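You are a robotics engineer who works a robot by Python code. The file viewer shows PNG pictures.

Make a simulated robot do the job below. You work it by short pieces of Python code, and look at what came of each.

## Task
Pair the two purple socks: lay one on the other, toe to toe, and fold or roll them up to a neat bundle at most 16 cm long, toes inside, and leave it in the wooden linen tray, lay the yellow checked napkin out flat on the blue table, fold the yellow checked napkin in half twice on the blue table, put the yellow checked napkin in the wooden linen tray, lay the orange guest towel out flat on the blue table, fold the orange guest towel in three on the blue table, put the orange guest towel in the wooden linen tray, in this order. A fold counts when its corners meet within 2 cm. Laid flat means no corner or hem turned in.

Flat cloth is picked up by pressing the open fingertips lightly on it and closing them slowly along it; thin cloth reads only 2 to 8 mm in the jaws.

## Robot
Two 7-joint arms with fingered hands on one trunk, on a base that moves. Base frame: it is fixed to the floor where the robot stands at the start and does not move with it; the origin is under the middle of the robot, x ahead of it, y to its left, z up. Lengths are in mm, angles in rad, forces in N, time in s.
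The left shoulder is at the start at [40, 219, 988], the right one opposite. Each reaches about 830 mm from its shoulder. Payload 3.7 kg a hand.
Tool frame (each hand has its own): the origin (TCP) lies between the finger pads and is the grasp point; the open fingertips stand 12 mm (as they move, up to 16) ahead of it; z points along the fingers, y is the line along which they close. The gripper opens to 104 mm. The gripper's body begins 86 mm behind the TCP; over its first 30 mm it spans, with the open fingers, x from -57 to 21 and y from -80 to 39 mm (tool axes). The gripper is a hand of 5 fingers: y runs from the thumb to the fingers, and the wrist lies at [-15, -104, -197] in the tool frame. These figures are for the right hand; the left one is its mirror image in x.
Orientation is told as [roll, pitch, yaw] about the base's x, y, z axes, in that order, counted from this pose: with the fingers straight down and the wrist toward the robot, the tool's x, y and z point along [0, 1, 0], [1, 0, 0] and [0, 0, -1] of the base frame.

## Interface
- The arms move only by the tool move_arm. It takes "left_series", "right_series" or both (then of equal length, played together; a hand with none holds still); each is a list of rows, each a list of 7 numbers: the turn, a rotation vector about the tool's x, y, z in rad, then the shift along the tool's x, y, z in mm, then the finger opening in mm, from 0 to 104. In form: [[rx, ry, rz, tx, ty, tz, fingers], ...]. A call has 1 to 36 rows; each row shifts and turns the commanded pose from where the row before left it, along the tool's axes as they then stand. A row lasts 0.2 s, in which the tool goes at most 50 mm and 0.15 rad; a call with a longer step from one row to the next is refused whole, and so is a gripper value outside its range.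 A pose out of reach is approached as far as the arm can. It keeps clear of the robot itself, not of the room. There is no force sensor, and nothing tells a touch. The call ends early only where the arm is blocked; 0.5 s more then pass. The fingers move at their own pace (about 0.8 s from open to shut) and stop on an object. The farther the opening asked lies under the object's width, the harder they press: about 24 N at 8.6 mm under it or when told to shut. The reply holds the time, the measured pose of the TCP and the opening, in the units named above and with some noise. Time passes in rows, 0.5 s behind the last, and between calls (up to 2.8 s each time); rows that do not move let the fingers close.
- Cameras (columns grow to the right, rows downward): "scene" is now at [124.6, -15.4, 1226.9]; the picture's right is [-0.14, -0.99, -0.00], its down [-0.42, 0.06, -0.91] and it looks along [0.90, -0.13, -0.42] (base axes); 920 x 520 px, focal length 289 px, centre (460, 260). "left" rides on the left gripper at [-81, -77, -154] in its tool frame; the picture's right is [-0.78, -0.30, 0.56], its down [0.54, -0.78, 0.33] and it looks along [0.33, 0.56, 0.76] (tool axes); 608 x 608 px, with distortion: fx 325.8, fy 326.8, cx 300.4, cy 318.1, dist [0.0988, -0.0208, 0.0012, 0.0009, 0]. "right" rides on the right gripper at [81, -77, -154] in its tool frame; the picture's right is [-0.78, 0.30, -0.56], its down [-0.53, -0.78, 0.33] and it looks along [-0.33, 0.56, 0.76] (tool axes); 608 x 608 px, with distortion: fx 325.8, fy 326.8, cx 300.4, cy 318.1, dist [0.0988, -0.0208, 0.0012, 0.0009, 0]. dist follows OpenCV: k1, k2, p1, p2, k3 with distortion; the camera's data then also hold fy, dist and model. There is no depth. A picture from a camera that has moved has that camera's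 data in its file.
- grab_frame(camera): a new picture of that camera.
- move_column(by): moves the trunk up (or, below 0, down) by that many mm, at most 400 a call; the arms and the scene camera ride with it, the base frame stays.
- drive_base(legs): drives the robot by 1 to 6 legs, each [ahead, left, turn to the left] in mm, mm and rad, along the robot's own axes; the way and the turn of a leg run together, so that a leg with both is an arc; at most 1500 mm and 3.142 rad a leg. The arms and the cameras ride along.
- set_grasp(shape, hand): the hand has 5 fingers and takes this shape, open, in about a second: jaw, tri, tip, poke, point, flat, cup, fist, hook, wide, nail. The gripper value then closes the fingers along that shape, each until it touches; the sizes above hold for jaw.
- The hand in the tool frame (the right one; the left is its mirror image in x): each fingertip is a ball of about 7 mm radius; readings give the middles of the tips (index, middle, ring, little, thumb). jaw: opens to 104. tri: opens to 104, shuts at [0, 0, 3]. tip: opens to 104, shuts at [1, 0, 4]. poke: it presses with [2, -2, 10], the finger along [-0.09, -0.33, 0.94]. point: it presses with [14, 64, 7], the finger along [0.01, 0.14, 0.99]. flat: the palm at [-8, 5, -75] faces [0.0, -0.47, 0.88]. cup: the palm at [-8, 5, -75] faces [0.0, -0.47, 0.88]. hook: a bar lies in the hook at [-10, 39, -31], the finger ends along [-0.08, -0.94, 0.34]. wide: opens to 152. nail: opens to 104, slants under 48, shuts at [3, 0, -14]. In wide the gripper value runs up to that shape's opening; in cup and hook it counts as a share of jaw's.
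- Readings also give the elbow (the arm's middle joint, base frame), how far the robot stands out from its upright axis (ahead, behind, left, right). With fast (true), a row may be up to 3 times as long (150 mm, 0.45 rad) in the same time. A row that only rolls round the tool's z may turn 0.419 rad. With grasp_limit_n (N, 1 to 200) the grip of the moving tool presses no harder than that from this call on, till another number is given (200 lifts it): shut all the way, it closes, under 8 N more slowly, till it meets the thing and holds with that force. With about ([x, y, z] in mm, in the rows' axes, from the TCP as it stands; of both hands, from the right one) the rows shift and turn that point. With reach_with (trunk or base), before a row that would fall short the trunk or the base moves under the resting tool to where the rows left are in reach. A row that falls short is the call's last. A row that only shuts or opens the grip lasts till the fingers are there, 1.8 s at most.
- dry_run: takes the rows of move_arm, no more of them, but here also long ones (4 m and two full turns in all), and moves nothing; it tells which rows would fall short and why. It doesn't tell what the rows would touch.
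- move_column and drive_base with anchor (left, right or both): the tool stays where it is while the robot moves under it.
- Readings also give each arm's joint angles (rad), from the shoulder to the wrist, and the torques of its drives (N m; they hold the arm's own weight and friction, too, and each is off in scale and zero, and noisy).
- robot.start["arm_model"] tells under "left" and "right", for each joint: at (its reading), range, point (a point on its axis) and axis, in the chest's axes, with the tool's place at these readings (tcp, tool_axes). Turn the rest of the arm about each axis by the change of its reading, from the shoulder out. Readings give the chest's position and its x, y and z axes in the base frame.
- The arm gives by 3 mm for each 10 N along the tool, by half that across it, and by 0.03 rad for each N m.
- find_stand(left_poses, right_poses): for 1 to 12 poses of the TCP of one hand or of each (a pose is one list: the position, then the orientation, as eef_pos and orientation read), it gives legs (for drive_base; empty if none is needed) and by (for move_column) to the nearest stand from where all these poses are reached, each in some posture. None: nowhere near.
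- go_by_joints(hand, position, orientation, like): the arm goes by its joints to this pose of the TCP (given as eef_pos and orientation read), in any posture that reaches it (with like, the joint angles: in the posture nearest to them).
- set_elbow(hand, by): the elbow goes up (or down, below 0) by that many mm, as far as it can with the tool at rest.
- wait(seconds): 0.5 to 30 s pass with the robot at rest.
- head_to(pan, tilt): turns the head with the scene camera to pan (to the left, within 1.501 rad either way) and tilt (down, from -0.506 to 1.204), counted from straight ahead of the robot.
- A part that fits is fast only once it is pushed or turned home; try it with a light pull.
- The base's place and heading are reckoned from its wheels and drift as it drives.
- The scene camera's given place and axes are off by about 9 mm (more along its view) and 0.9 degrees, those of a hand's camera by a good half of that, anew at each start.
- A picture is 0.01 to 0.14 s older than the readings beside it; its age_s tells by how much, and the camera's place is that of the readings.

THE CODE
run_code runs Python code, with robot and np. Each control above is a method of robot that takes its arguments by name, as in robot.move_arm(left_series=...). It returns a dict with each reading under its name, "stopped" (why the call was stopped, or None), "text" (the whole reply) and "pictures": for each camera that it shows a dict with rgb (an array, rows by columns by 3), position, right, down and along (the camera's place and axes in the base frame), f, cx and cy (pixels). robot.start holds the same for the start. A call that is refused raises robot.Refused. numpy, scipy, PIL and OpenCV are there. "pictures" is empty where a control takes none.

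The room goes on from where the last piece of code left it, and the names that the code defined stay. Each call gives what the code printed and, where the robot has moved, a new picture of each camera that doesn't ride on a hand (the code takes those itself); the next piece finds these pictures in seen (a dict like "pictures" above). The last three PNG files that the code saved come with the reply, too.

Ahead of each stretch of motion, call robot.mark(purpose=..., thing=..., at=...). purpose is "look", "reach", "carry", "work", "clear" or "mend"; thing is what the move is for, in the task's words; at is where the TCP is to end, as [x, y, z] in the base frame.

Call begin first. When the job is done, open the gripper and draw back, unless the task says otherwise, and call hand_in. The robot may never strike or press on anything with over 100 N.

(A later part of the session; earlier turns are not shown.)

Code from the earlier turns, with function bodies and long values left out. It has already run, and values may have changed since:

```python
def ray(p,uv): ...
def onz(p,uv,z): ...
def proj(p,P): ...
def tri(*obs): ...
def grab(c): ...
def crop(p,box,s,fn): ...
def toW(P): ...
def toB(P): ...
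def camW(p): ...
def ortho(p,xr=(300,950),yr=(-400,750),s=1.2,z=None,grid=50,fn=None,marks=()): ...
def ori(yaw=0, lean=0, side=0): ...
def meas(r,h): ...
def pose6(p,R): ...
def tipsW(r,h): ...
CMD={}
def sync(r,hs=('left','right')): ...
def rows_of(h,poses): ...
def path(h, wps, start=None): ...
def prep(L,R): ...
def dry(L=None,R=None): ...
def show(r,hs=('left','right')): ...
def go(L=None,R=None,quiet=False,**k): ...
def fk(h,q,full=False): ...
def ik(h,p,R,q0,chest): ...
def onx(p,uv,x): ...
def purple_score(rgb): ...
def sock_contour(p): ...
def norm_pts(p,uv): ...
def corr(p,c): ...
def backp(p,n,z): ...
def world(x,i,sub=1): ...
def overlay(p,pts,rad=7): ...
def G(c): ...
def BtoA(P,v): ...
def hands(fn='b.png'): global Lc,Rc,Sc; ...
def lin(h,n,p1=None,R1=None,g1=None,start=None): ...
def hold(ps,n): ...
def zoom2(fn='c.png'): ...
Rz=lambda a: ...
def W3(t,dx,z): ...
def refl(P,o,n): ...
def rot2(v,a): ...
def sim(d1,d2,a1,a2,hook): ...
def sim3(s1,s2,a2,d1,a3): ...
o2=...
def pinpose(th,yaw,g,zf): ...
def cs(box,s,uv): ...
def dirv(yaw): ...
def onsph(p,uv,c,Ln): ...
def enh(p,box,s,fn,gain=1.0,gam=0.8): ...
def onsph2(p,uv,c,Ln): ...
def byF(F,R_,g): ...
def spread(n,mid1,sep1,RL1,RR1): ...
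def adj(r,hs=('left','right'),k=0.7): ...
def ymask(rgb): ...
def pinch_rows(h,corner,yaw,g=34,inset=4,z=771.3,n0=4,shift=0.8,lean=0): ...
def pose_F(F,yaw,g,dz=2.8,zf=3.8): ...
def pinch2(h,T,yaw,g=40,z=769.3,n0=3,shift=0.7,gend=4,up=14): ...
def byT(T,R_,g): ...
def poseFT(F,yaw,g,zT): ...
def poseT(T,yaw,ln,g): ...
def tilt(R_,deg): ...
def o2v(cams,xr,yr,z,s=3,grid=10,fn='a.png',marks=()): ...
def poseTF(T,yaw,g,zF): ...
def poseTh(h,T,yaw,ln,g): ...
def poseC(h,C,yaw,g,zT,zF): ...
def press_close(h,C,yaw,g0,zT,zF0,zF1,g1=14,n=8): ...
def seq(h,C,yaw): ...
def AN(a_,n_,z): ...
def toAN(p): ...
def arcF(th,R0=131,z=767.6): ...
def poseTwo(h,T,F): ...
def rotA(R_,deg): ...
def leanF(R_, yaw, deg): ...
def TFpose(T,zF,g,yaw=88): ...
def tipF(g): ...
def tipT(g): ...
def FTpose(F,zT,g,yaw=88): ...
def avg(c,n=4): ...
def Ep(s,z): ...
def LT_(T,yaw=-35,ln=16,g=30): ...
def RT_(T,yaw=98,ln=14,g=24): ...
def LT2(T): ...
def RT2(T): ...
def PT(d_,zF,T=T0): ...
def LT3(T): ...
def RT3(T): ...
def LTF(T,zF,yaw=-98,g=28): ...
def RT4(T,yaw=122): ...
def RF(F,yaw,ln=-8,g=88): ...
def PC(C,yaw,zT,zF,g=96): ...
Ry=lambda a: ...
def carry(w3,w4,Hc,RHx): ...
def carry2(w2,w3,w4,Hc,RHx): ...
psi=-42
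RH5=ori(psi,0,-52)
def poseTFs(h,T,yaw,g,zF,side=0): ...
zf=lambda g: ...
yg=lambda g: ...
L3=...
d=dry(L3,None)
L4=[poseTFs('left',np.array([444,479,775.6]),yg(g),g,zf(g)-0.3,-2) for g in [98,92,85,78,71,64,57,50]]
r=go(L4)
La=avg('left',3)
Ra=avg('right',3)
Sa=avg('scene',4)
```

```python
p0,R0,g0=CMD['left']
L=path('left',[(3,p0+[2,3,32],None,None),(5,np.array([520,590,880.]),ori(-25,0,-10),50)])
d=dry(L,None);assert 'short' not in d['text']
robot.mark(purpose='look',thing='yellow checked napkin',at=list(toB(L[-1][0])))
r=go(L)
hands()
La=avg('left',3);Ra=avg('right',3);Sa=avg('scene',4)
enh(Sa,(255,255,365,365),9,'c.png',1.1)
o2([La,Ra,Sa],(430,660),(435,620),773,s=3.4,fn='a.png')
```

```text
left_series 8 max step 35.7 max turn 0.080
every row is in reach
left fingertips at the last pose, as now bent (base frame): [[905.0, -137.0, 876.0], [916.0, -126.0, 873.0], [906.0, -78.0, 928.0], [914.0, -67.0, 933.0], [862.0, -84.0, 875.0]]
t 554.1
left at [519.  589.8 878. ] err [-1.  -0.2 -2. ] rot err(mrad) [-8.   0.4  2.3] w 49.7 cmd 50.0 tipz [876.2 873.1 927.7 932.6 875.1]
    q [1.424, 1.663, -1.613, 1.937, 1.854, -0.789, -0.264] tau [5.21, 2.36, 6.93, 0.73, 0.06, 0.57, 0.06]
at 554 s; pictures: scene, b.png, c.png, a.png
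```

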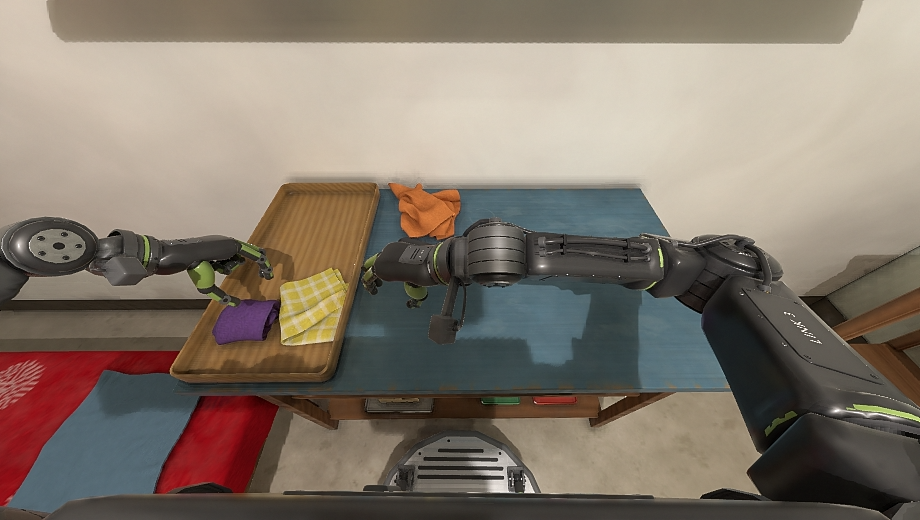

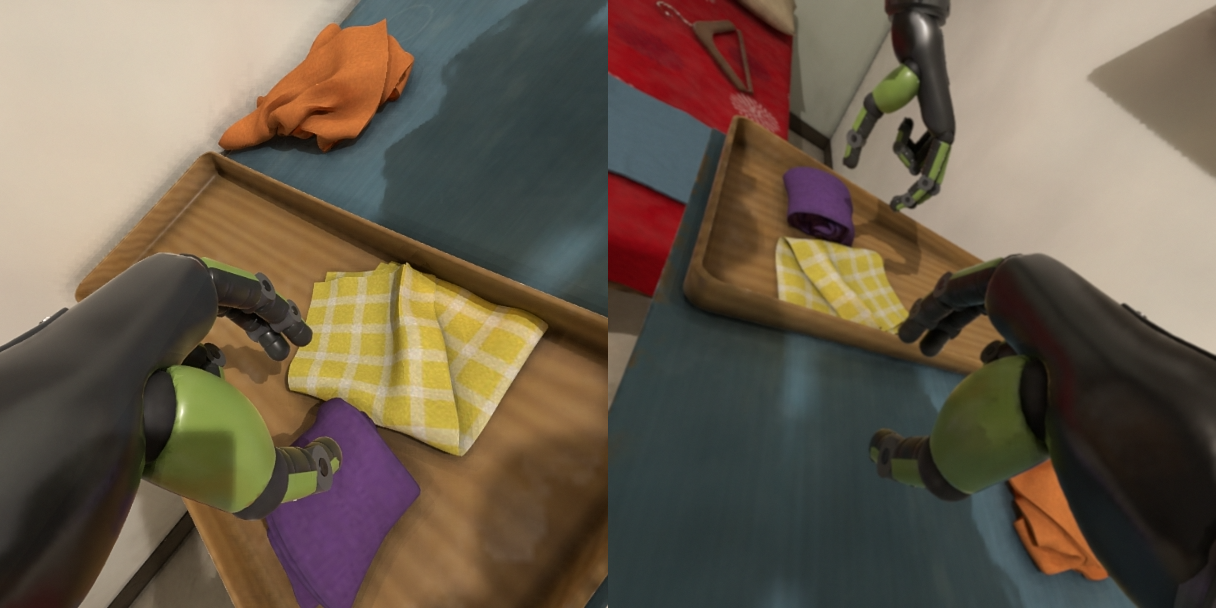

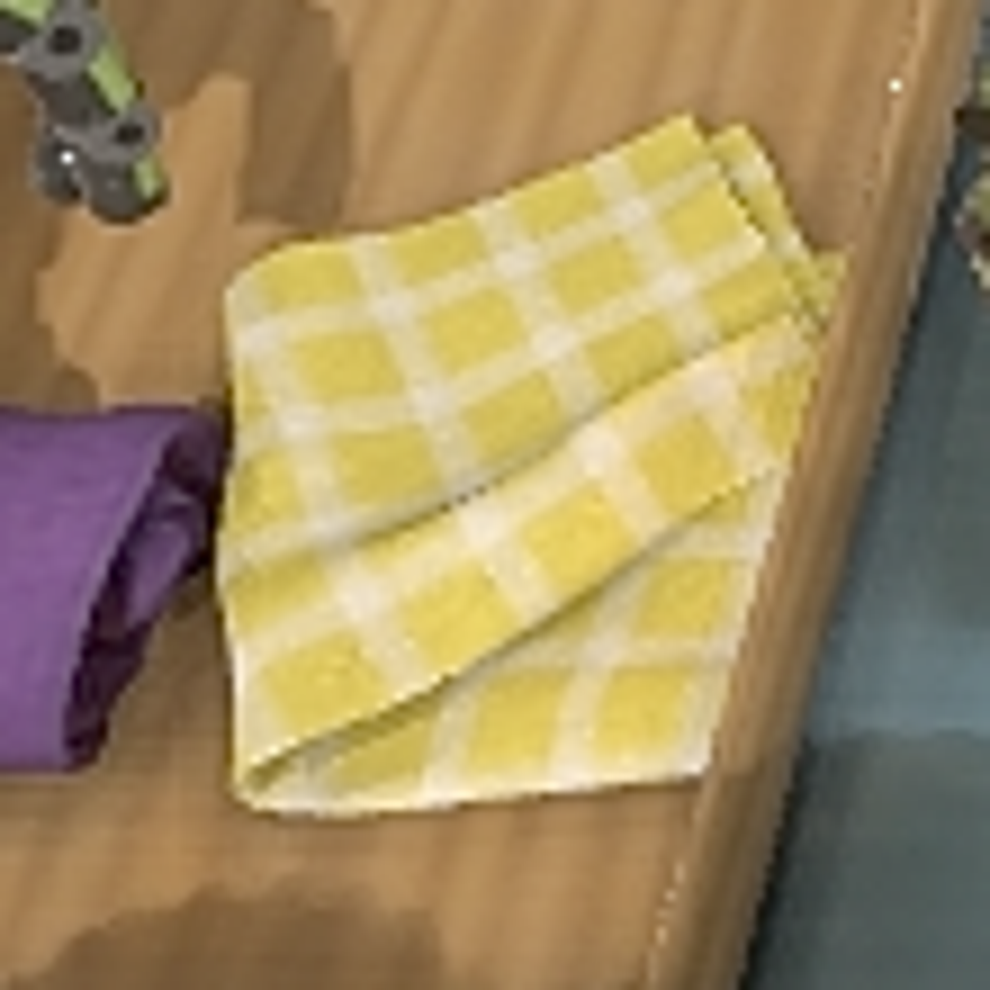

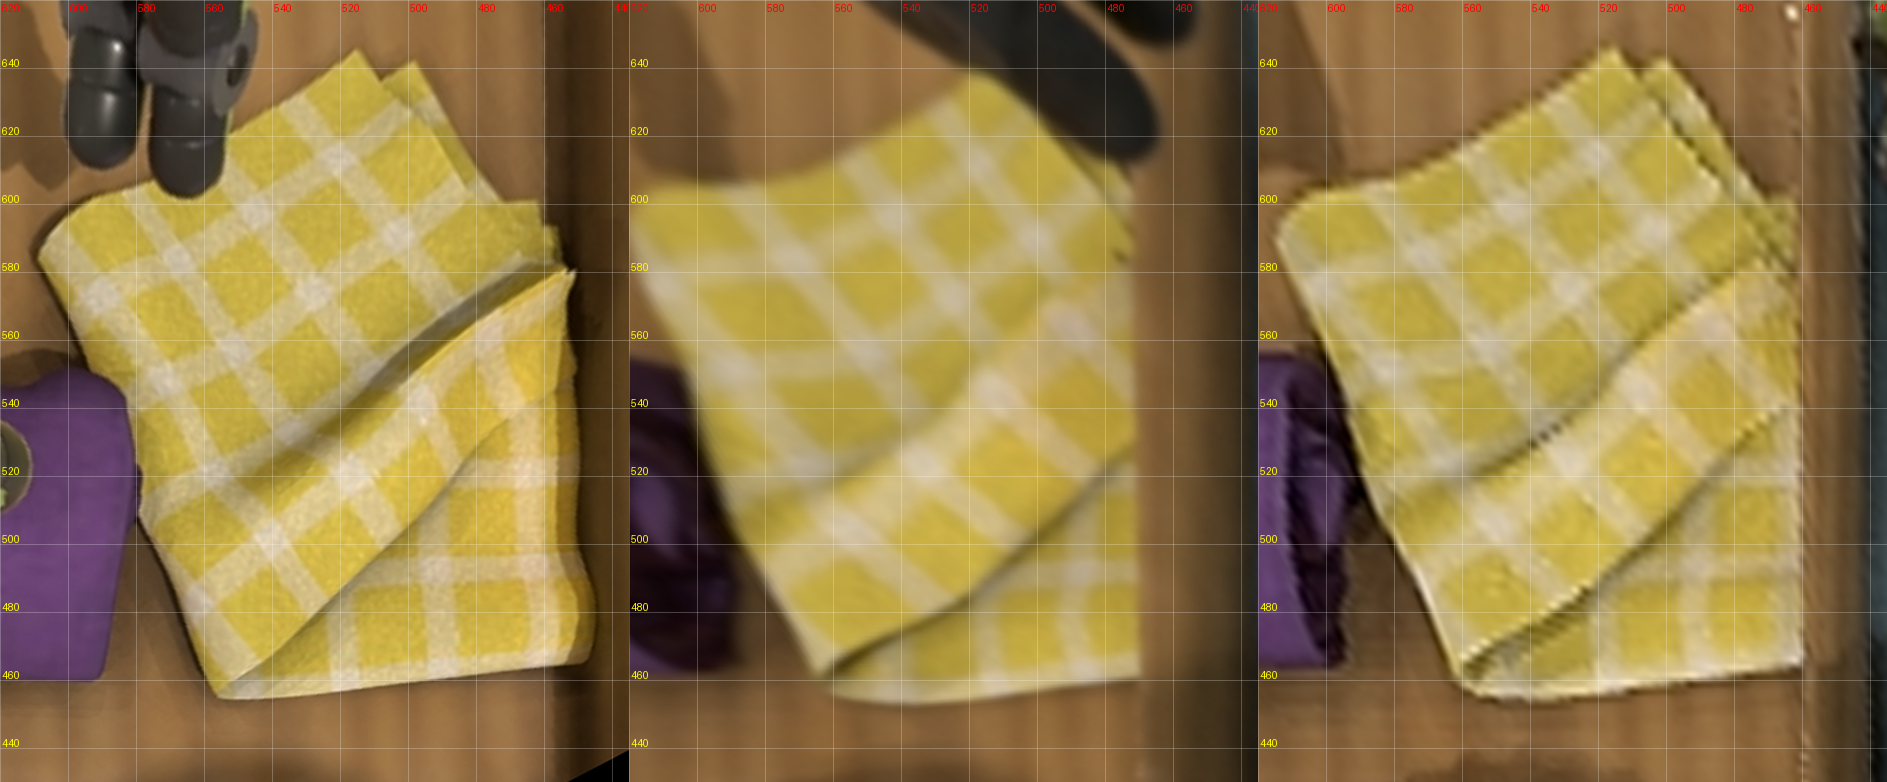

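```python
La=avg('left',6);Ra=avg('right',6);Sa=avg('scene',8)
enh(La,(280,245,560,470),4,'a.png',1.0)
enh(Ra,(155,225,315,345),7,'b.png',1.2)
enh(Sa,(270,260,360,355),11,'c.png',1.1)
```

```text
at 554 s; pictures: a.png, b.png, c.png
```

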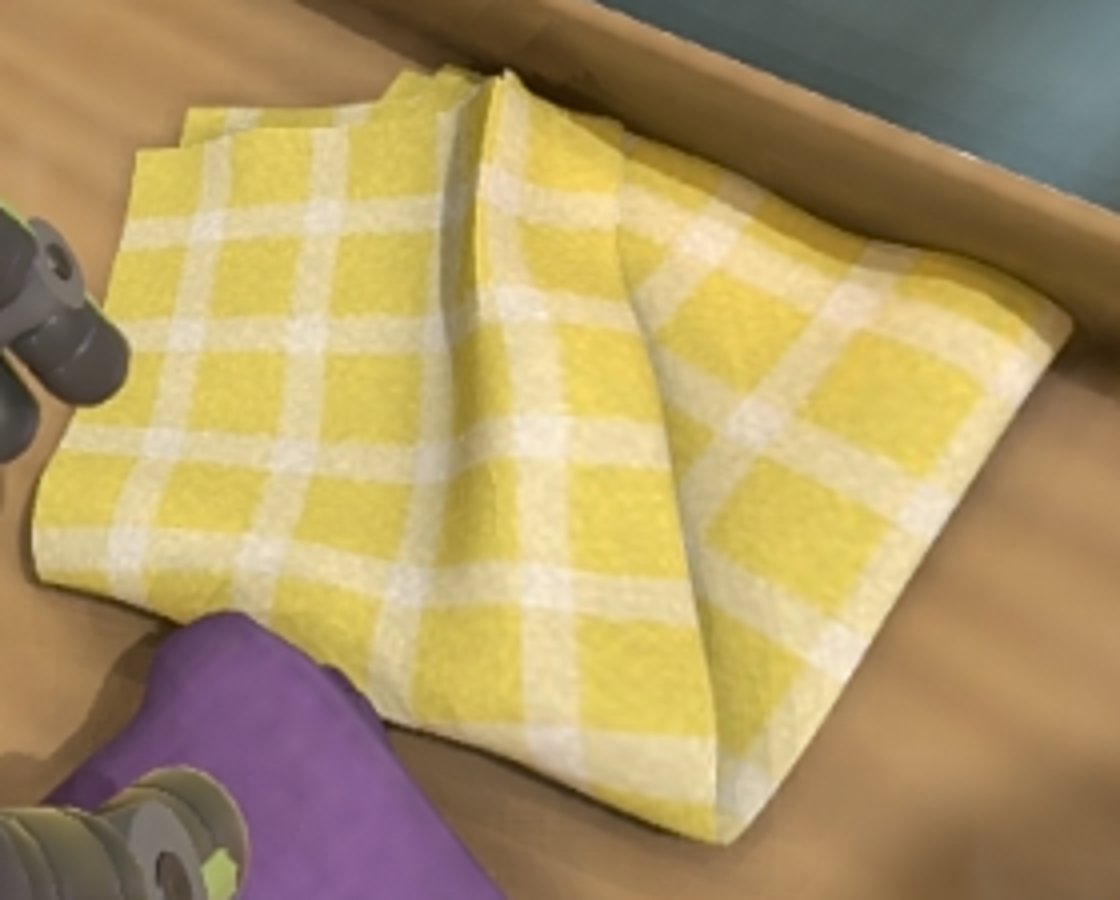

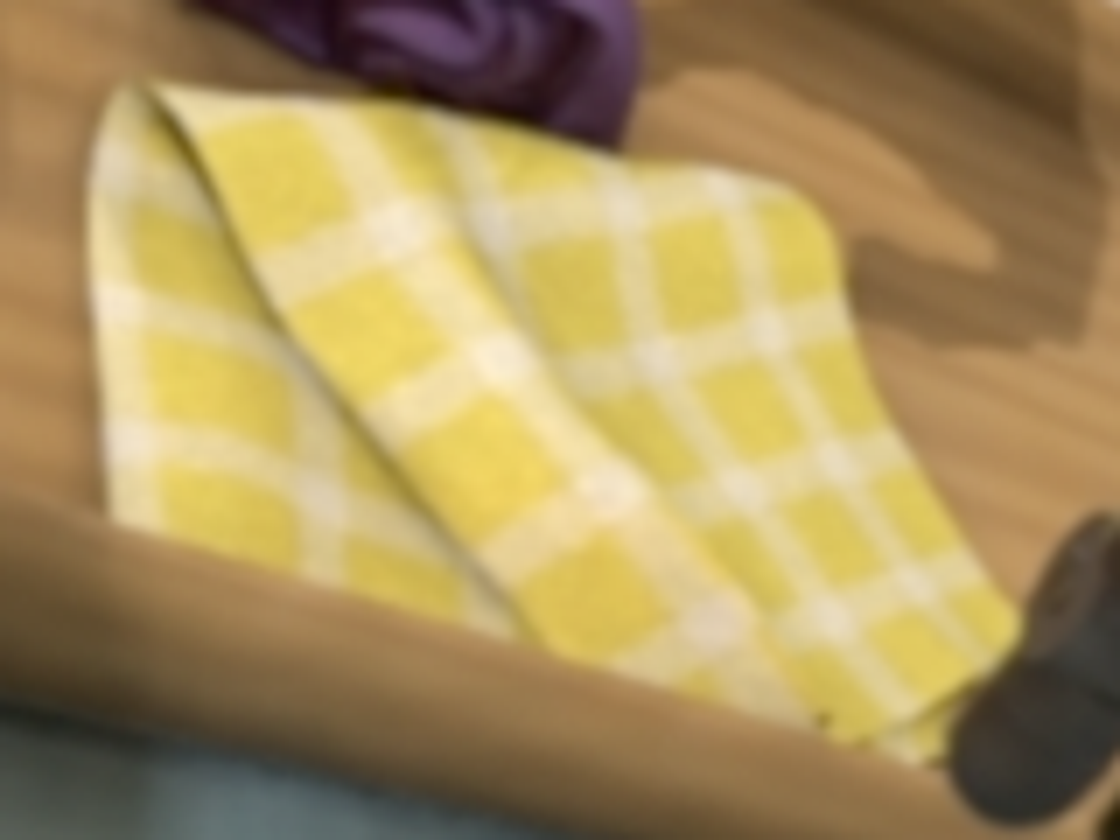

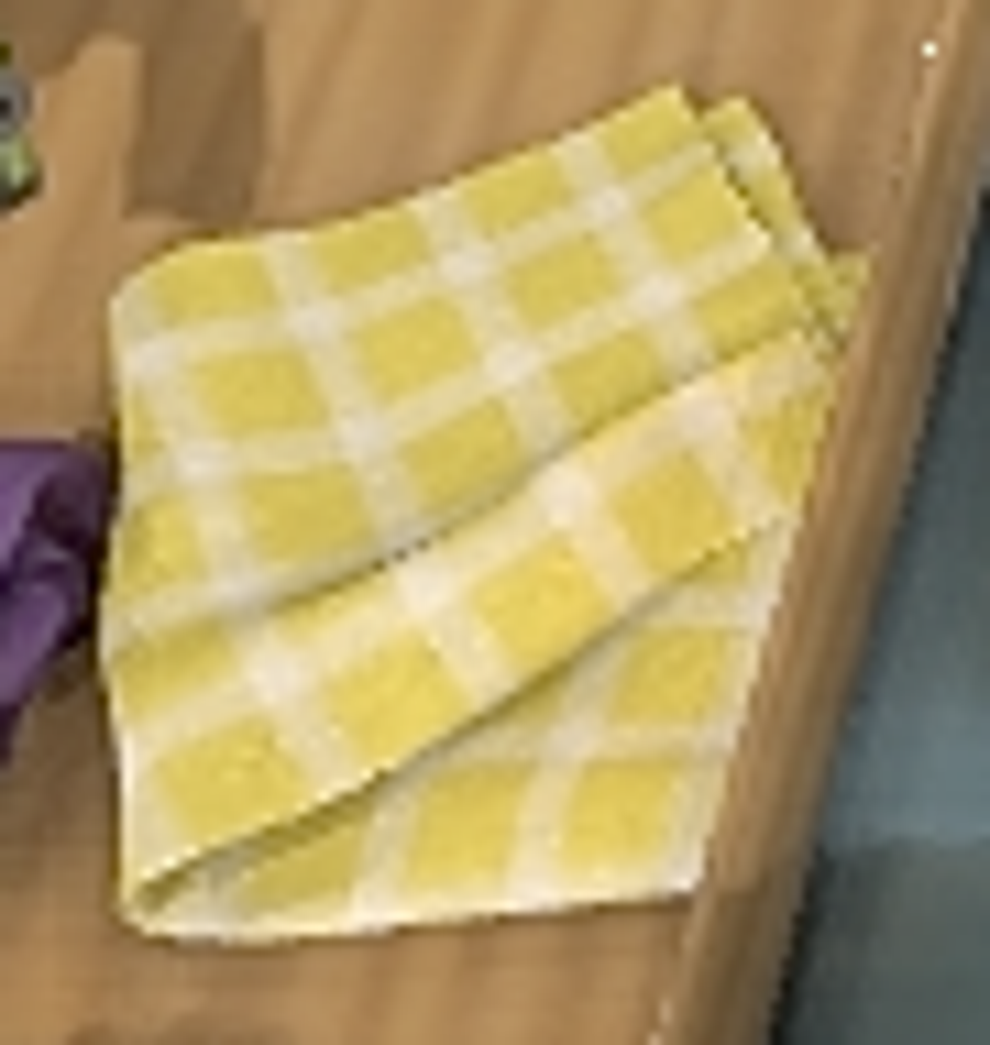

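```python
bl,br,bs=(280,245),(155,225),(270,260)
pts={'edge s1':((620,210),(610,668),(778,522)),
'edge s2':((635,315),(492,580),(625,592)),
'edge s3':((668,448),(378,438),(490,705)),
'edge s4':((697,607),(265,292),(328,795)),
'closed':((718,840),(140,85),(128,900)),
'x1':((500,195),(712,622),(708,410)),
'x2':((522,302),(608,490),(568,495)),
'x3':((538,437),(505,360),(435,590)),
'x4':((545,585),(405,232),(275,680)),
'y1':((325,215),(828,622),(662,298)),
'y2':((305,335),(740,492),(508,362)),
'y3':((290,455),(655,360),(362,435)),
'z1':((205,225),(915,580),(608,205)),
'z2':((190,335),(838,460),(465,265)),
'low1':((752,420),(322,500),(585,742)),
'low2':((922,510),(128,445),(528,900)),
'D':((137,151),None,(678,88)),'C':((190,107),None,(742,97))}
PP_={}
for k,(l_,r_,s_) in pts.items():
    ob=[(La,cs(bl,4,l_)),(Sa,cs(bs,11,s_))]+([(Ra,cs(br,7,r_))] if r_ else [])
    X,e=tri(*ob);PP_[k]=X;print(k,X,e)
for k,uv in {'A':(403,70),'B':(447,66),'lowcorner':(1073,322),'topcorner':(622,122),'ridge end':(507,70),'farleft':(38,578)}.items():
    print(k,[np.round(onz(La,cs(bl,4,uv),z)[:2],1) for z in (768,775,785)])
```

```text
edge s1 [538.7 466.6 774.1] [1.8, 3.2, 2.9]
edge s2 [522.2 486.  772. ] [1.0, 3.0, 2.4]
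edge s3 [500.4 505.4 772.8] [0.6, 2.0, 1.6]
edge s4 [480.3 527.3 774.5] [1.2, 2.4, 2.1]
closed [457.2 556.  778.7] [1.8, 1.2, 0.7]
x1 [557.2 480.2 781.5] [0.8, 1.2, 0.4]
x2 [536.3 498.9 785. ] [0.5, 0.9, 0.6]
x3 [517.1 519.2 784.3] [0.8, 0.4, 0.7]
x4 [499.1 541.4 784. ] [0.7, 0.9, 1.3]
y1 [591.7 501.9 770.2] [0.2, 0.5, 0.4]
y2 [575.5 528.  769.7] [0.5, 1.3, 0.9]
y3 [557.8 551.5 771.3] [0.3, 0.5, 0.5]
z1 [614.8 520.3 770.5] [0.3, 0.2, 0.1]
z2 [598.  544.1 771.5] [0.9, 0.6, 0.6]
low1 [493.9 490.  768.6] [0.5, 0.7, 0.5]
low2 [463.8 489.1 768.9] [0.5, 1.2, 0.8]
D [646.1 514.7 770.3] [0.4, 0.4]
C [640.6 498.1 773.8] [0.1, 0.1]
A [array([603.5, 460.5]), array([599.2, 463.4]), array([593. , 467.5])]
B [array([595. , 454.5]), array([590.9, 457.6]), array([585., 462.])]
lowcorner [array([465.8, 445.4]), array([465. , 448.7]), array([464. , 453.4])]
topcorner [array([552.5, 447.9]), array([549.5, 451.1]), array([545.2, 455.8])]
ridge end [array([582.2, 448.8]), array([578.4, 452. ]), array([573. , 456.6])]
farleft [array([586.9, 609.8]), array([583. , 608.8]), array([577.4, 607.4])]
at 554 s; pictures: none, as the robot has not moved
```

```python
def pT(x,y,z,yaw=6,ln=7,g=96): return poseTh('left',np.array([x,y,z],float),yaw,ln,g)
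L1=path('left',[(6,)+tuple(pT(620,514,806)),(3,)+tuple(pT(625,509,780)),(2,)+tuple(pT(625,509,774.6))])
L2=path('left',[(3,)+tuple(pT(620,492,774.6)),(3,)+tuple(pT(610,477,774.6))],start=L1[-1])
d=dry(L1+L2,None);assert 'short' not in d['text']
robot.mark(purpose='mend',thing='yellow checked napkin',at=list(toB(L2[-1][0])))
r=go(L1+L2)
print(tipsW(r,'left'))
hands()
La=avg('left',3);Ra=avg('right',3);Sa=avg('scene',4)
enh(Sa,(255,255,365,365),9,'c.png',1.1)
o2([La,Ra,Sa],(430,660),(435,620),771,s=3.4,fn='a.png')
```

```text
left_series 17 max step 39.5 max turn 0.098
every row is in reach
left fingertips at the last pose, as now bent (base frame): [[1018.0, -273.0, 783.0], [1022.0, -256.0, 783.0], [981.0, -229.0, 836.0], [981.0, -217.0, 843.0], [957.0, -249.0, 776.0]]
t 558.6
left at [662.5 482.  782.4] err [-1.5 -1.2 -1. ] rot err(mrad) [-8.1  1.3  4.3] w 91.3 cmd 96.0 tipz [785.1 785.  836.2 842.9 773.6]
    q [1.23, 1.031, -1.669, 1.847, 0.485, -0.927, 1.372] tau [11.35, 3.17, 6.25, 0.9, -0.87, 0.14, 0.11]
[[717.8 479.4 785.1]
 [716.5 496.1 785. ]
 [646.7 505.9 836.2]
 [642.2 517.2 842.9]
 [612.  475.6 773.6]]
at 559 s; pictures: scene, b.png, c.png, a.png
```

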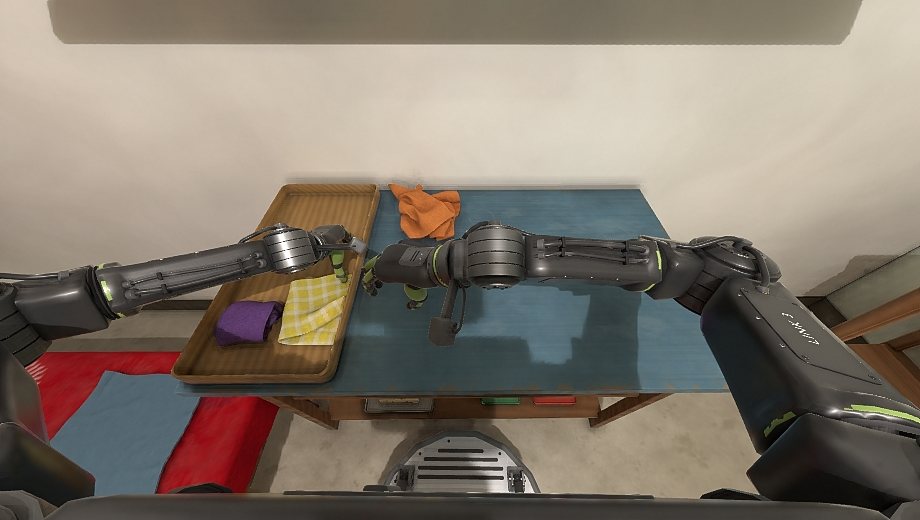

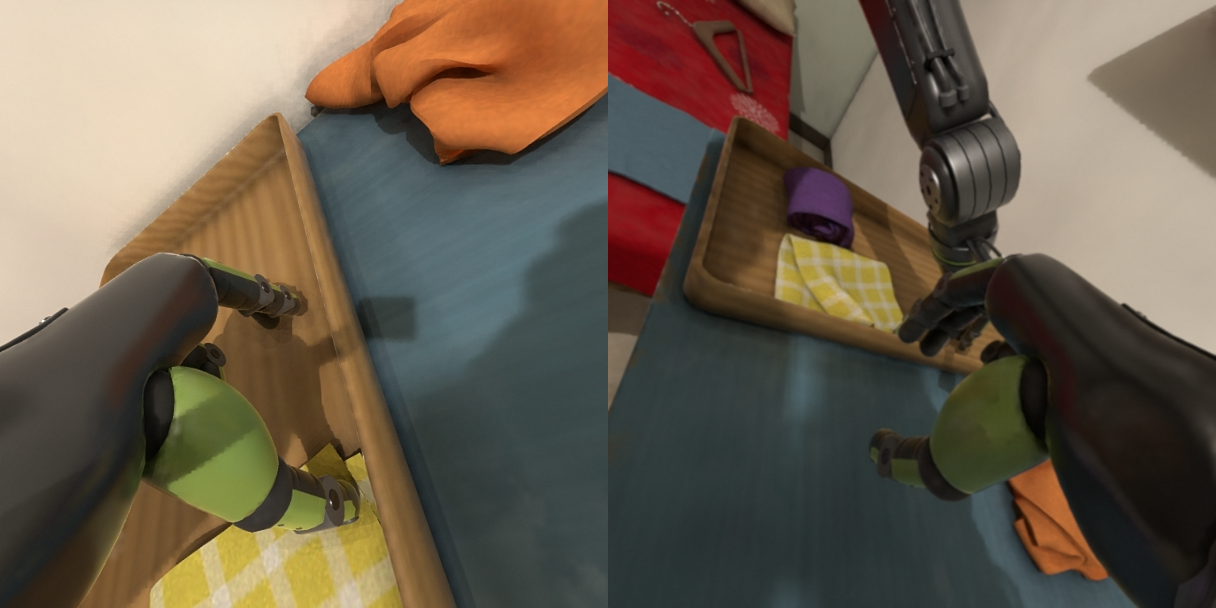

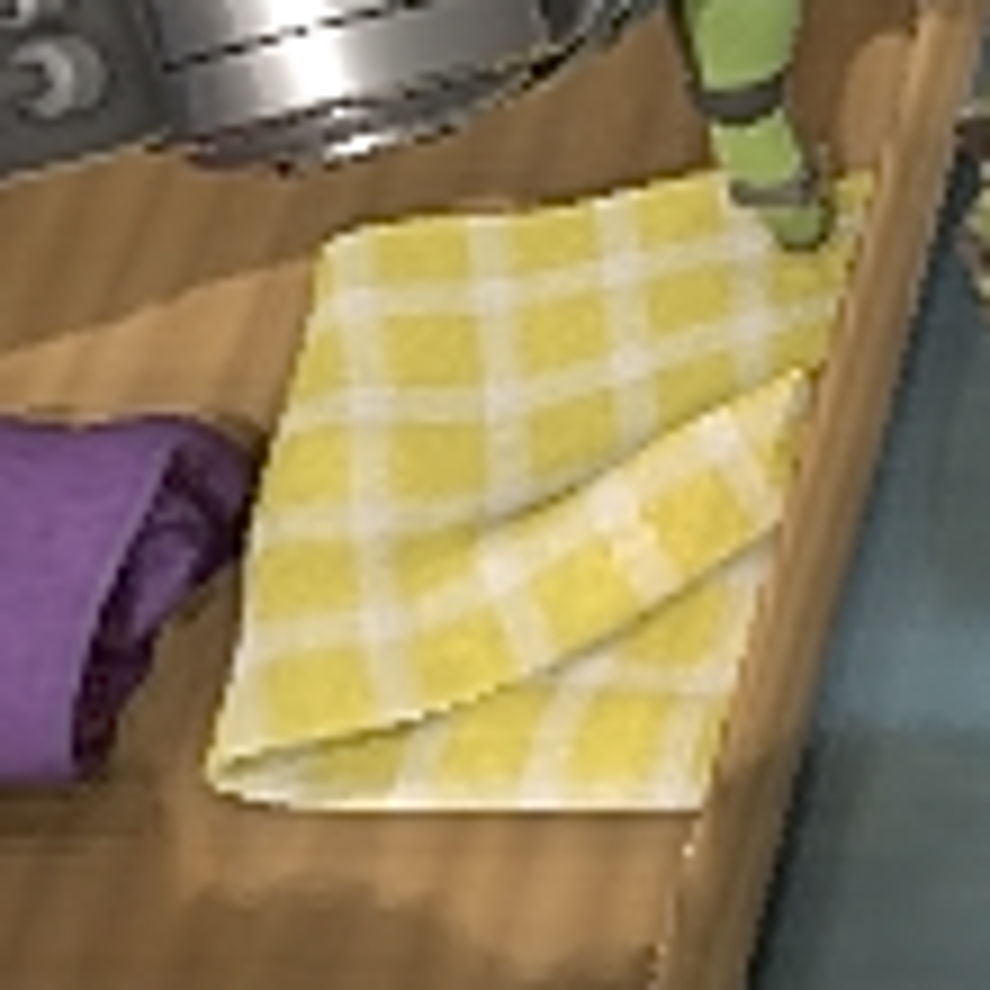

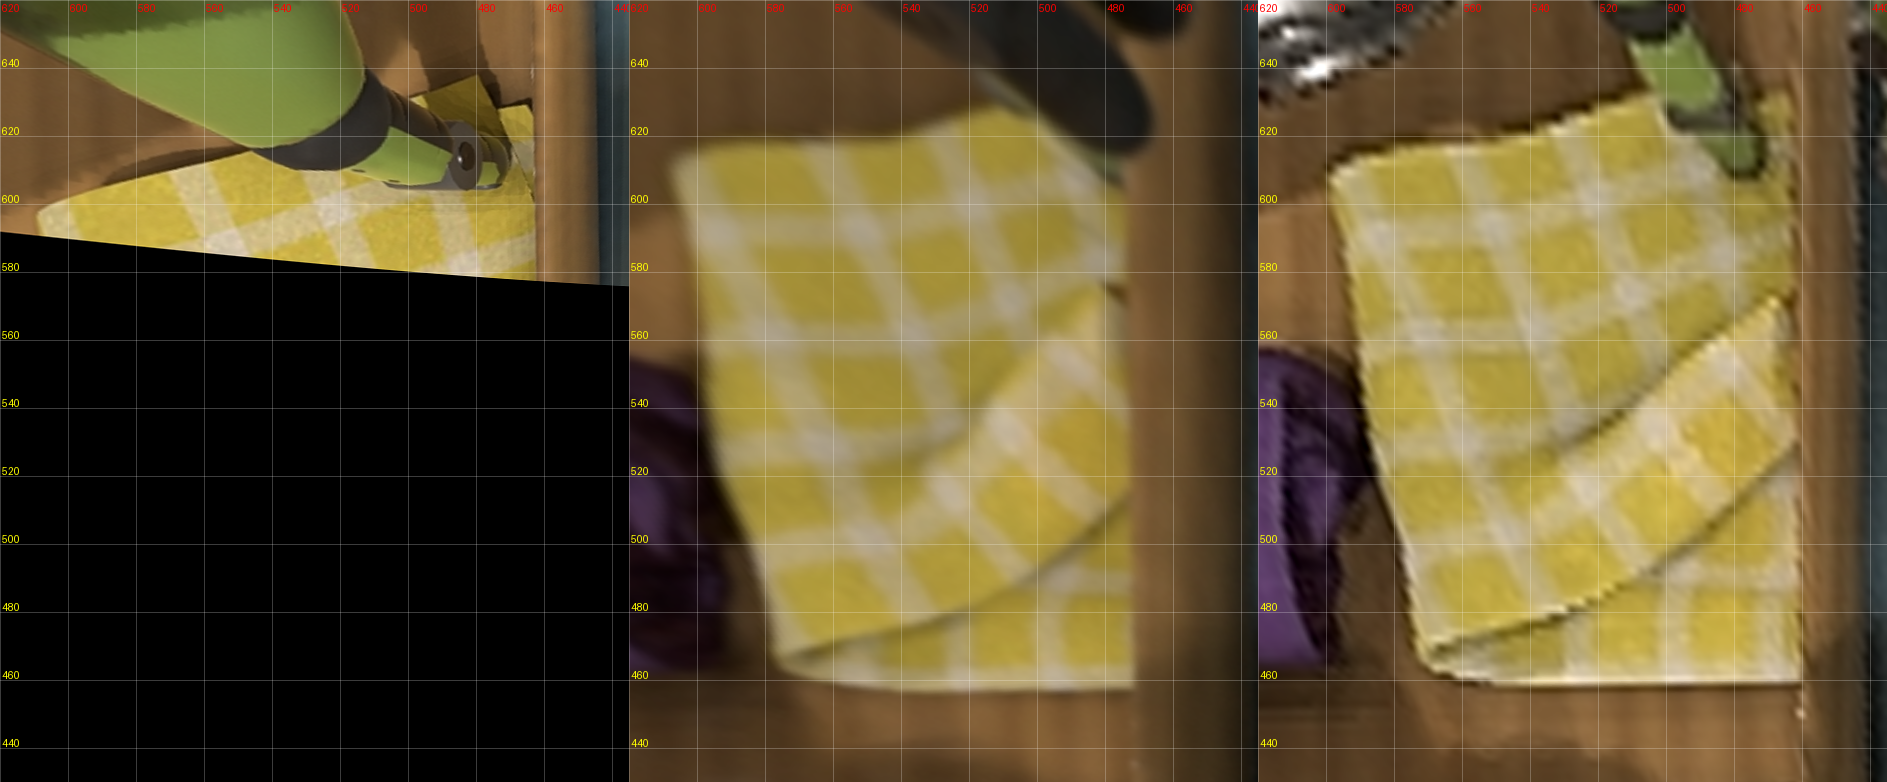

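```python
Robs=leanF(RH5,psi,20)
L=path('left',[(2,)+tuple(pT(611,478,796)),(4,np.array([672,500,838.]),ori(-12,0,-16),70),(7,np.array([668,512,862.]),Robs,24)])
Rh=[CMD['right']]*7+path('right',[(7,np.array([540,478,838.]),ori(36,0),30)])
d=dry(L,Rh);assert 'short' not in d['text']
robot.mark(purpose='mend',thing='yellow checked napkin',at=list(toB(Rh[-1][0])))
r=go(L,Rh)
hands()
La=avg('left',4);Ra=avg('right',4);Sa=avg('scene',4)
enh(La,(240,360,560,608),4,'c.png',1.1)
o2([La,Ra,Sa],(430,660),(435,620),771,s=3.4,fn='a.png')
```

```text
left_series 14 max step 11.8 max turn 0.116
right_series 14 max step 32.1 max turn 0.096
left hand would fall short: row 13 (row 13: the arm is stretched; short by 1.0 mm and 0.087 rad; no clear posture reaches the last pose from here; it does with the base 100.0 mm ahead and 0.0 to the left; it does with the tool turned by [0.244, -0.436, -0.175] rad about the base axes; with reach_with the robot looks for a place from which the rows are in reach)
left fingertips at the last pose, as now bent (base frame): [[1020.0, -281.0, 847.0], [1027.0, -272.0, 834.0], [1052.0, -200.0, 877.0], [1062.0, -191.0, 872.0], [975.0, -188.0, 878.0]]
right fingertips at the last pose, as now bent (base frame): [[899.0, -202.0, 833.0], [904.0, -220.0, 834.0], [872.0, -246.0, 893.0], [874.0, -258.0, 900.0], [839.0, -230.0, 835.0]]
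Traceback (most recent call last):
  File "code243", line 4, in <module>
    d=dry(L,Rh);assert 'short' not in d['text']
                       ^^^^^^^^^^^^^^^^^^^^^^^^
AssertionError
at 559 s; pictures: scene
```

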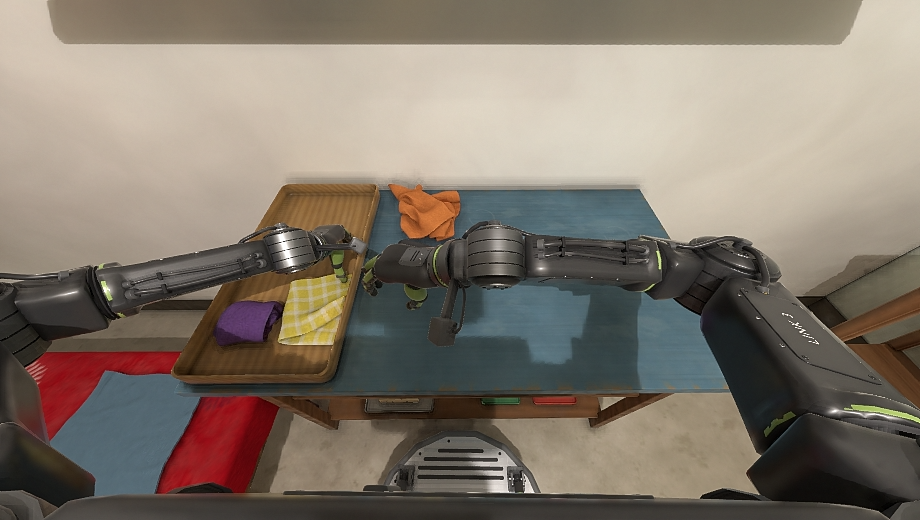

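```python
def camAt(h,p,R_):
    c=dict(La if h=='left' else Ra);sg=-1 if h=='left' else 1
    p0,R0,_=CMD[h];Q=R_@R0.T
    c['position']=np.array(p)+Q@(c['position']-p0)
    for k in('right','down','along'): c[k]=Q@c[k]
    return c
for ln,P in [(8,(660,520,865)),(12,(655,515,862))]:
    Robs=leanF(RH5,psi,ln);c=camAt('left',P,Robs)
    print(c['position'],proj(c,[(637,480,770),(597,455,770),(460,455,770),(605,598,770)]).round())
    L=path('left',[(2,)+tuple(pT(611,478,796)),(4,np.array([668,500,838.]),ori(-12,0,-16),70),(7,np.array(P,float),Robs,24)])
    d=dry(L,Rh);print('short' in d['text'])
```

```text
[ 672.3  600.5 1025. ] [[312. 409.]
 [363. 415.]
 [504. 526.]
 [256. 606.]]
left_series 14 max step 11.8 max turn 0.114
right_series 14 max step 32.1 max turn 0.096
every row is in reach
left fingertips at the last pose, as now bent (base frame): [[1016.0, -272.0, 862.0], [1024.0, -266.0, 848.0], [1046.0, -187.0, 879.0], [1056.0, -179.0, 874.0], [969.0, -176.0, 870.0]]
right fingertips at the last pose, as now bent (base frame): [[899.0, -202.0, 833.0], [904.0, -220.0, 834.0], [872.0, -246.0, 893.0], [874.0, -258.0, 900.0], [839.0, -230.0, 835.0]]
False
[ 675.7  588.  1024.7] [[304. 400.]
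 [355. 407.]
 [489. 518.]
 [242. 594.]]
left_series 14 max step 11.8 max turn 0.114
right_series 14 max step 32.1 max turn 0.096
every row is in reach
left fingertips at the last pose, as now bent (base frame): [[1009.0, -275.0, 855.0], [1017.0, -268.0, 842.0], [1040.0, -191.0, 876.0], [1050.0, -182.0, 872.0], [963.0, -180.0, 871.0]]
right fingertips at the last pose, as now bent (base frame): [[899.0, -202.0, 833.0], [904.0, -220.0, 834.0], [872.0, -246.0, 893.0], [874.0, -258.0, 900.0], [839.0, -230.0, 835.0]]
False
at 559 s; pictures: scene
```

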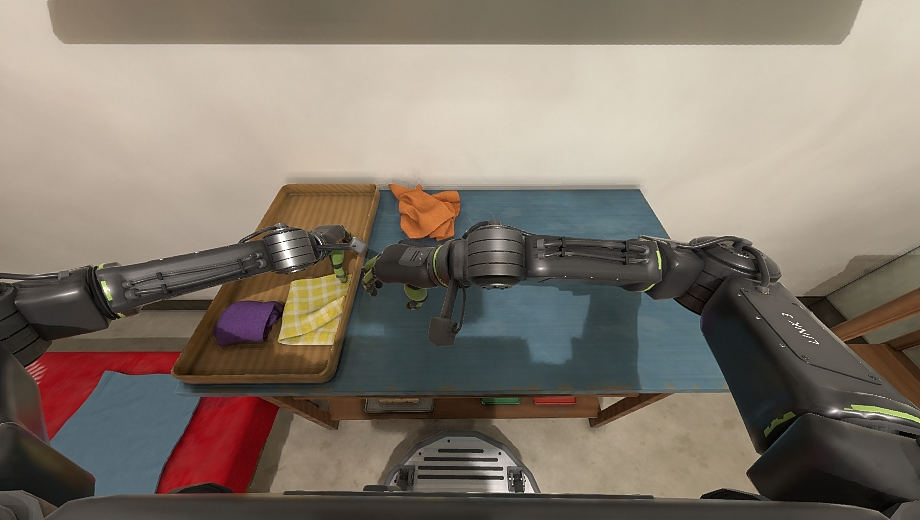

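```python
Robs=leanF(RH5,psi,8)
L=path('left',[(2,)+tuple(pT(611,478,796)),(4,np.array([668,500,838.]),ori(-12,0,-16),75),(6,np.array([660,520,865.]),Robs,50)])
robot.mark(purpose='clear',thing='yellow checked napkin',at=list(toB(L[-1][0])))
r=go(L)
hands()
La=avg('left',5);Ra=avg('right',5);Sa=avg('scene',6)
enh(La,(250,370,530,608),4,'b.png',1.0)
enh(Sa,(270,260,360,355),11,'c.png',1.1)
o2([La,Ra,Sa],(430,660),(435,620),771,s=3.4,fn='a.png')
```

```text
t 561.9
left at [660.5 518.8 863.8] err [ 0.5 -1.2 -1.2] rot err(mrad) [ 10.4 -22.   17. ] w 48.2 cmd 50.0 tipz [864.5 851.3 881.1 876.  866. ]
    q [1.311, 0.586, -1.466, 0.237, 2.436, -1.73, -0.74] tau [16.41, 2.55, 2.41, -0.24, 0.73, -0.25, 0.13]
at 562 s; pictures: scene, b.png, c.png, a.png
```

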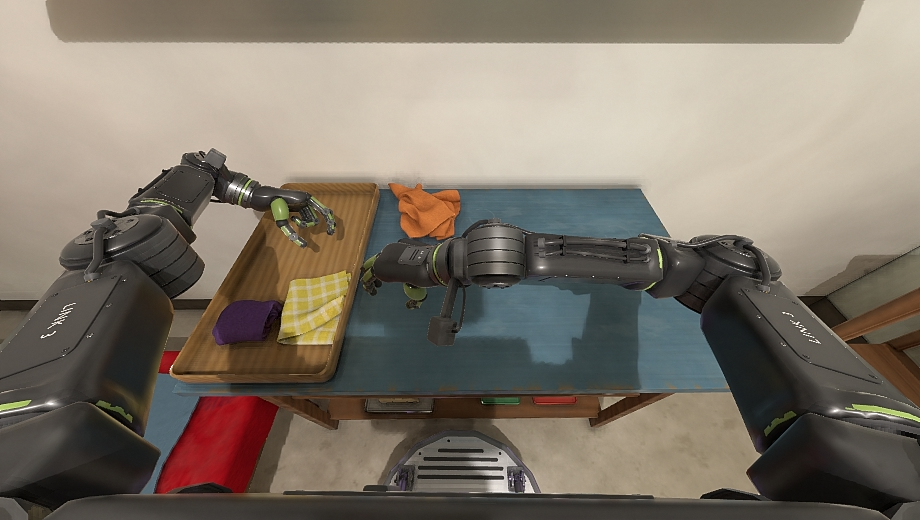

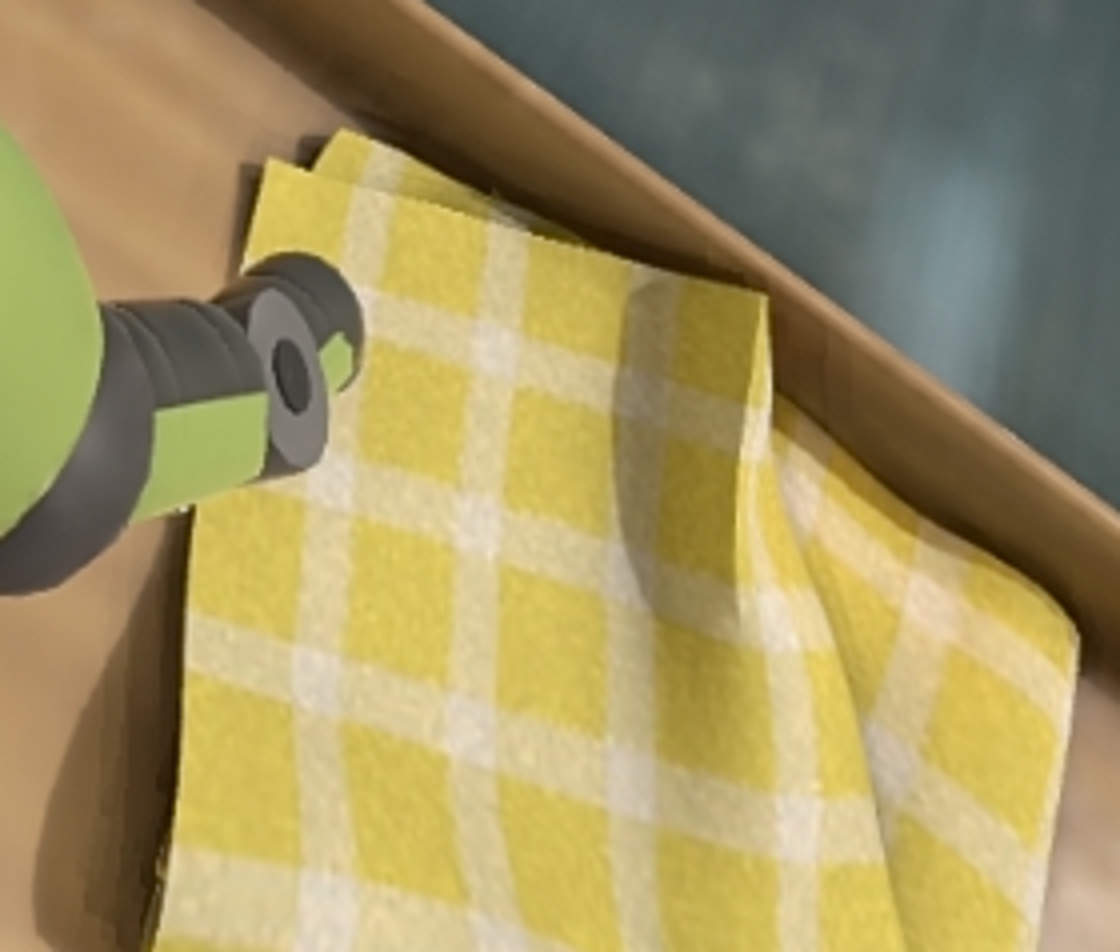

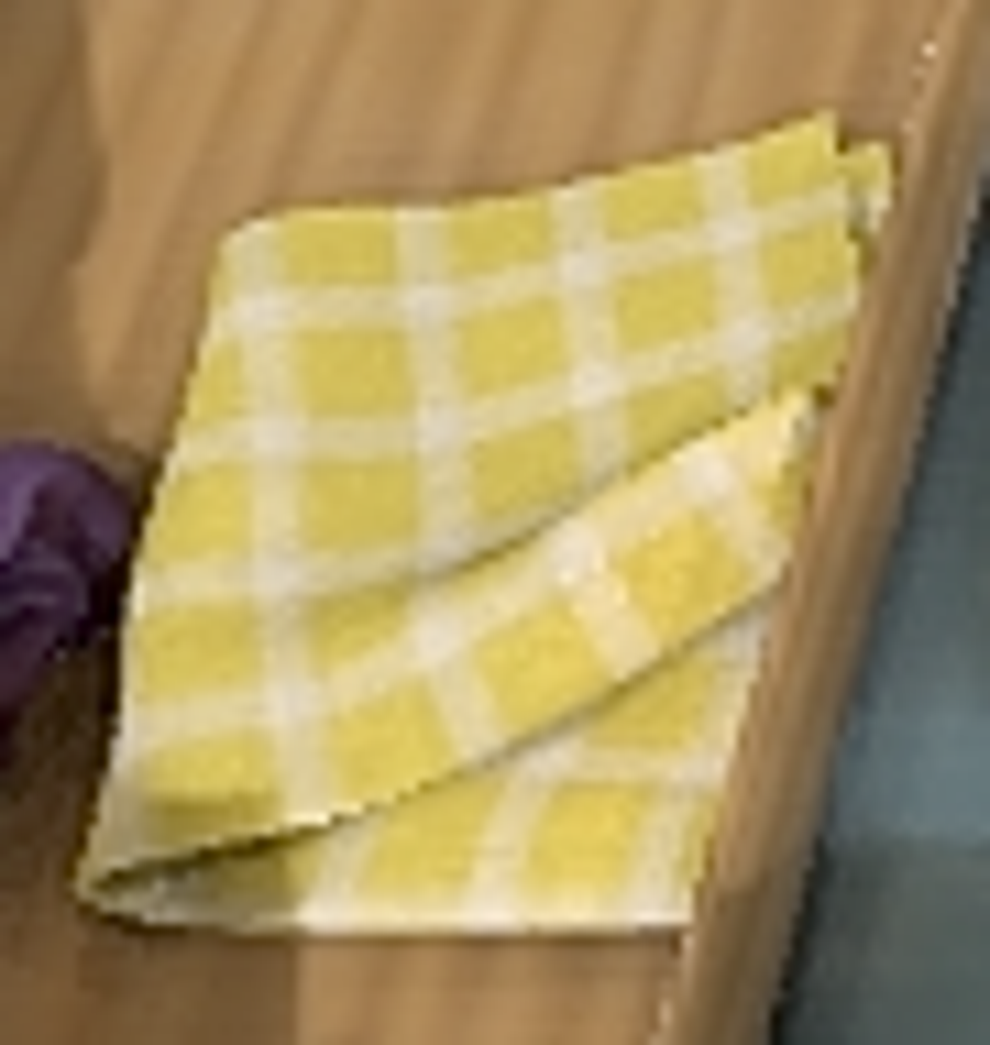

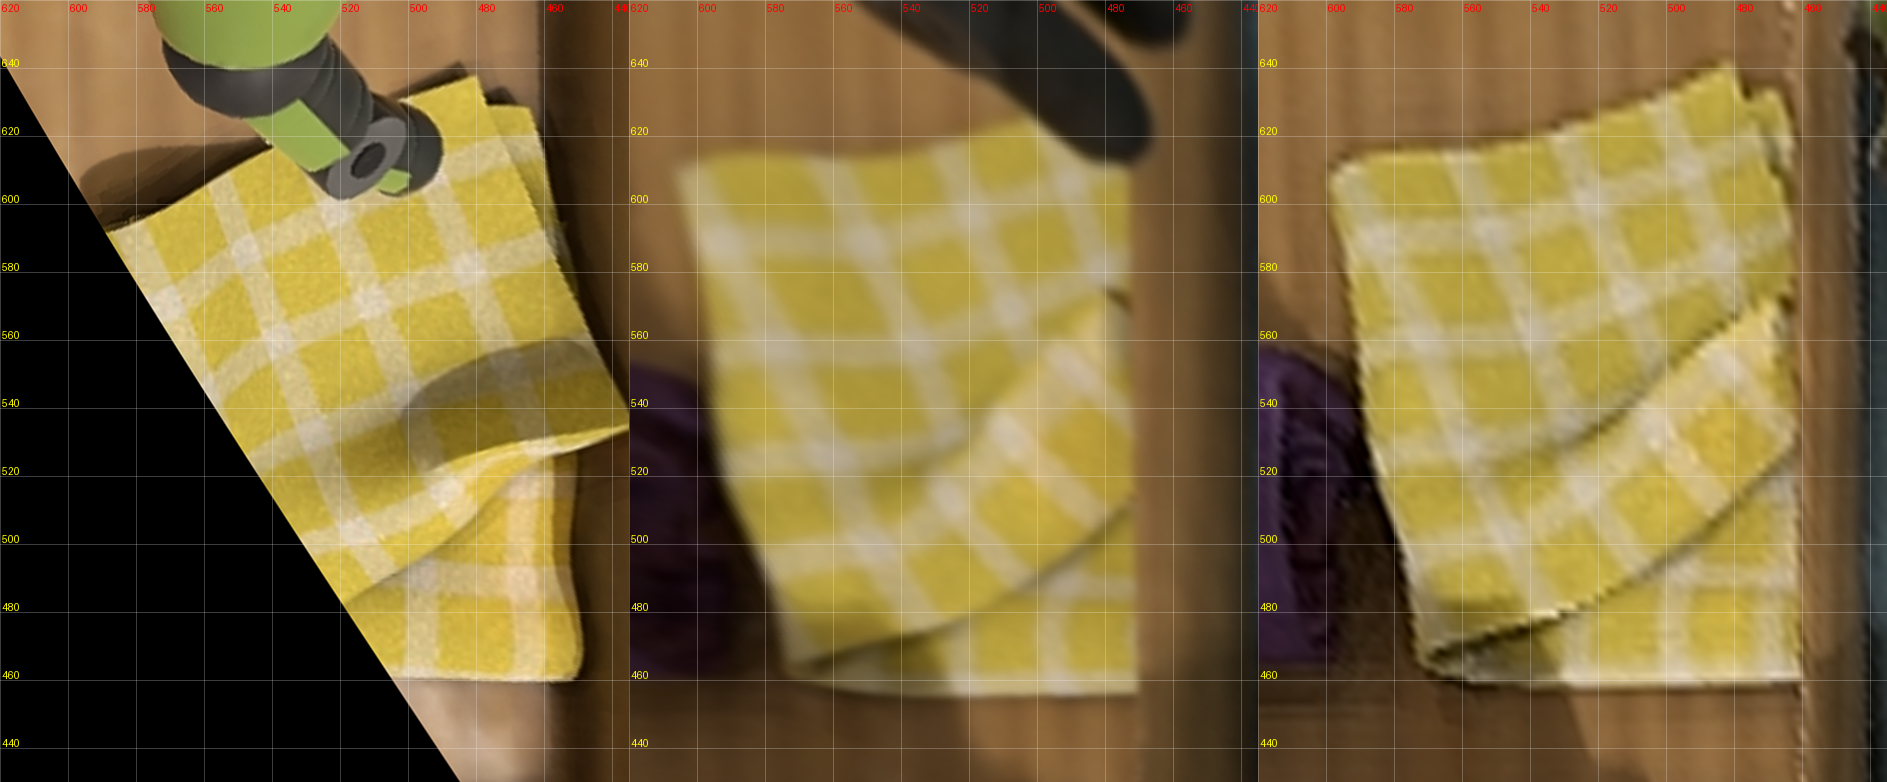

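```python
bl,bs=(250,370),(270,260)
pts={'ridge end':((766,296),(808,395)),'x1':((757,440),(712,468)),'x2':((775,620),(578,555)),'x3':((800,828),(440,640)),
'w1':((645,405),None),'y1':((497,348),(745,352)),'y2':((477,522),(593,385)),'D':((267,158),(830,112)),'C':((342,128),(888,145)),'edge2':((832,630),(638,668)),'edge3':((882,835),(485,760)),'low':((930,610),None)}
for k,(l_,s_) in pts.items():
    if s_: print(k,*tri((La,cs(bl,4,l_)),(Sa,cs(bs,11,s_))))
for k,uv in {'B':(494,190),'lowcorner':(1080,635),'w1':(645,405),'w2':(628,580)}.items():
    print(k,[np.round(onz(La,cs(bl,4,uv),z)[:2],1) for z in (768,775,785)])
```

```text
ridge end [550.6 452.5 801.5] [0.8, 0.8]
x1 [539.7 471.7 791.6] [1.5, 1.5]
x2 [524.6 494.4 785.6] [0.9, 0.9]
x3 [509.5 517.5 780.4] [0.8, 0.8]
y1 [579.9 481.6 770.8] [0.2, 0.2]
y2 [571.2 510.3 771. ] [0.3, 0.3]
D [638.4 479.9 772. ] [1.2, 1.2]
C [628.8 464.7 773.4] [1.2, 1.2]
edge2 [507.3 483.  773. ] [1.6, 1.6]
edge3 [489.8 506.3 771.1] [0.8, 0.8]
B [array([593.1, 452. ]), array([595.1, 456. ]), array([598. , 461.7])]
lowcorner [array([457. , 449.7]), array([462.8, 453.8]), array([470.9, 459.5])]
w1 [array([548.4, 469.6]), array([551.7, 473.1]), array([556.3, 478.1])]
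w2 [array([540.9, 499.7]), array([544.3, 502.4]), array([549.2, 506.2])]
at 562 s; pictures: none, as the robot has not moved
```

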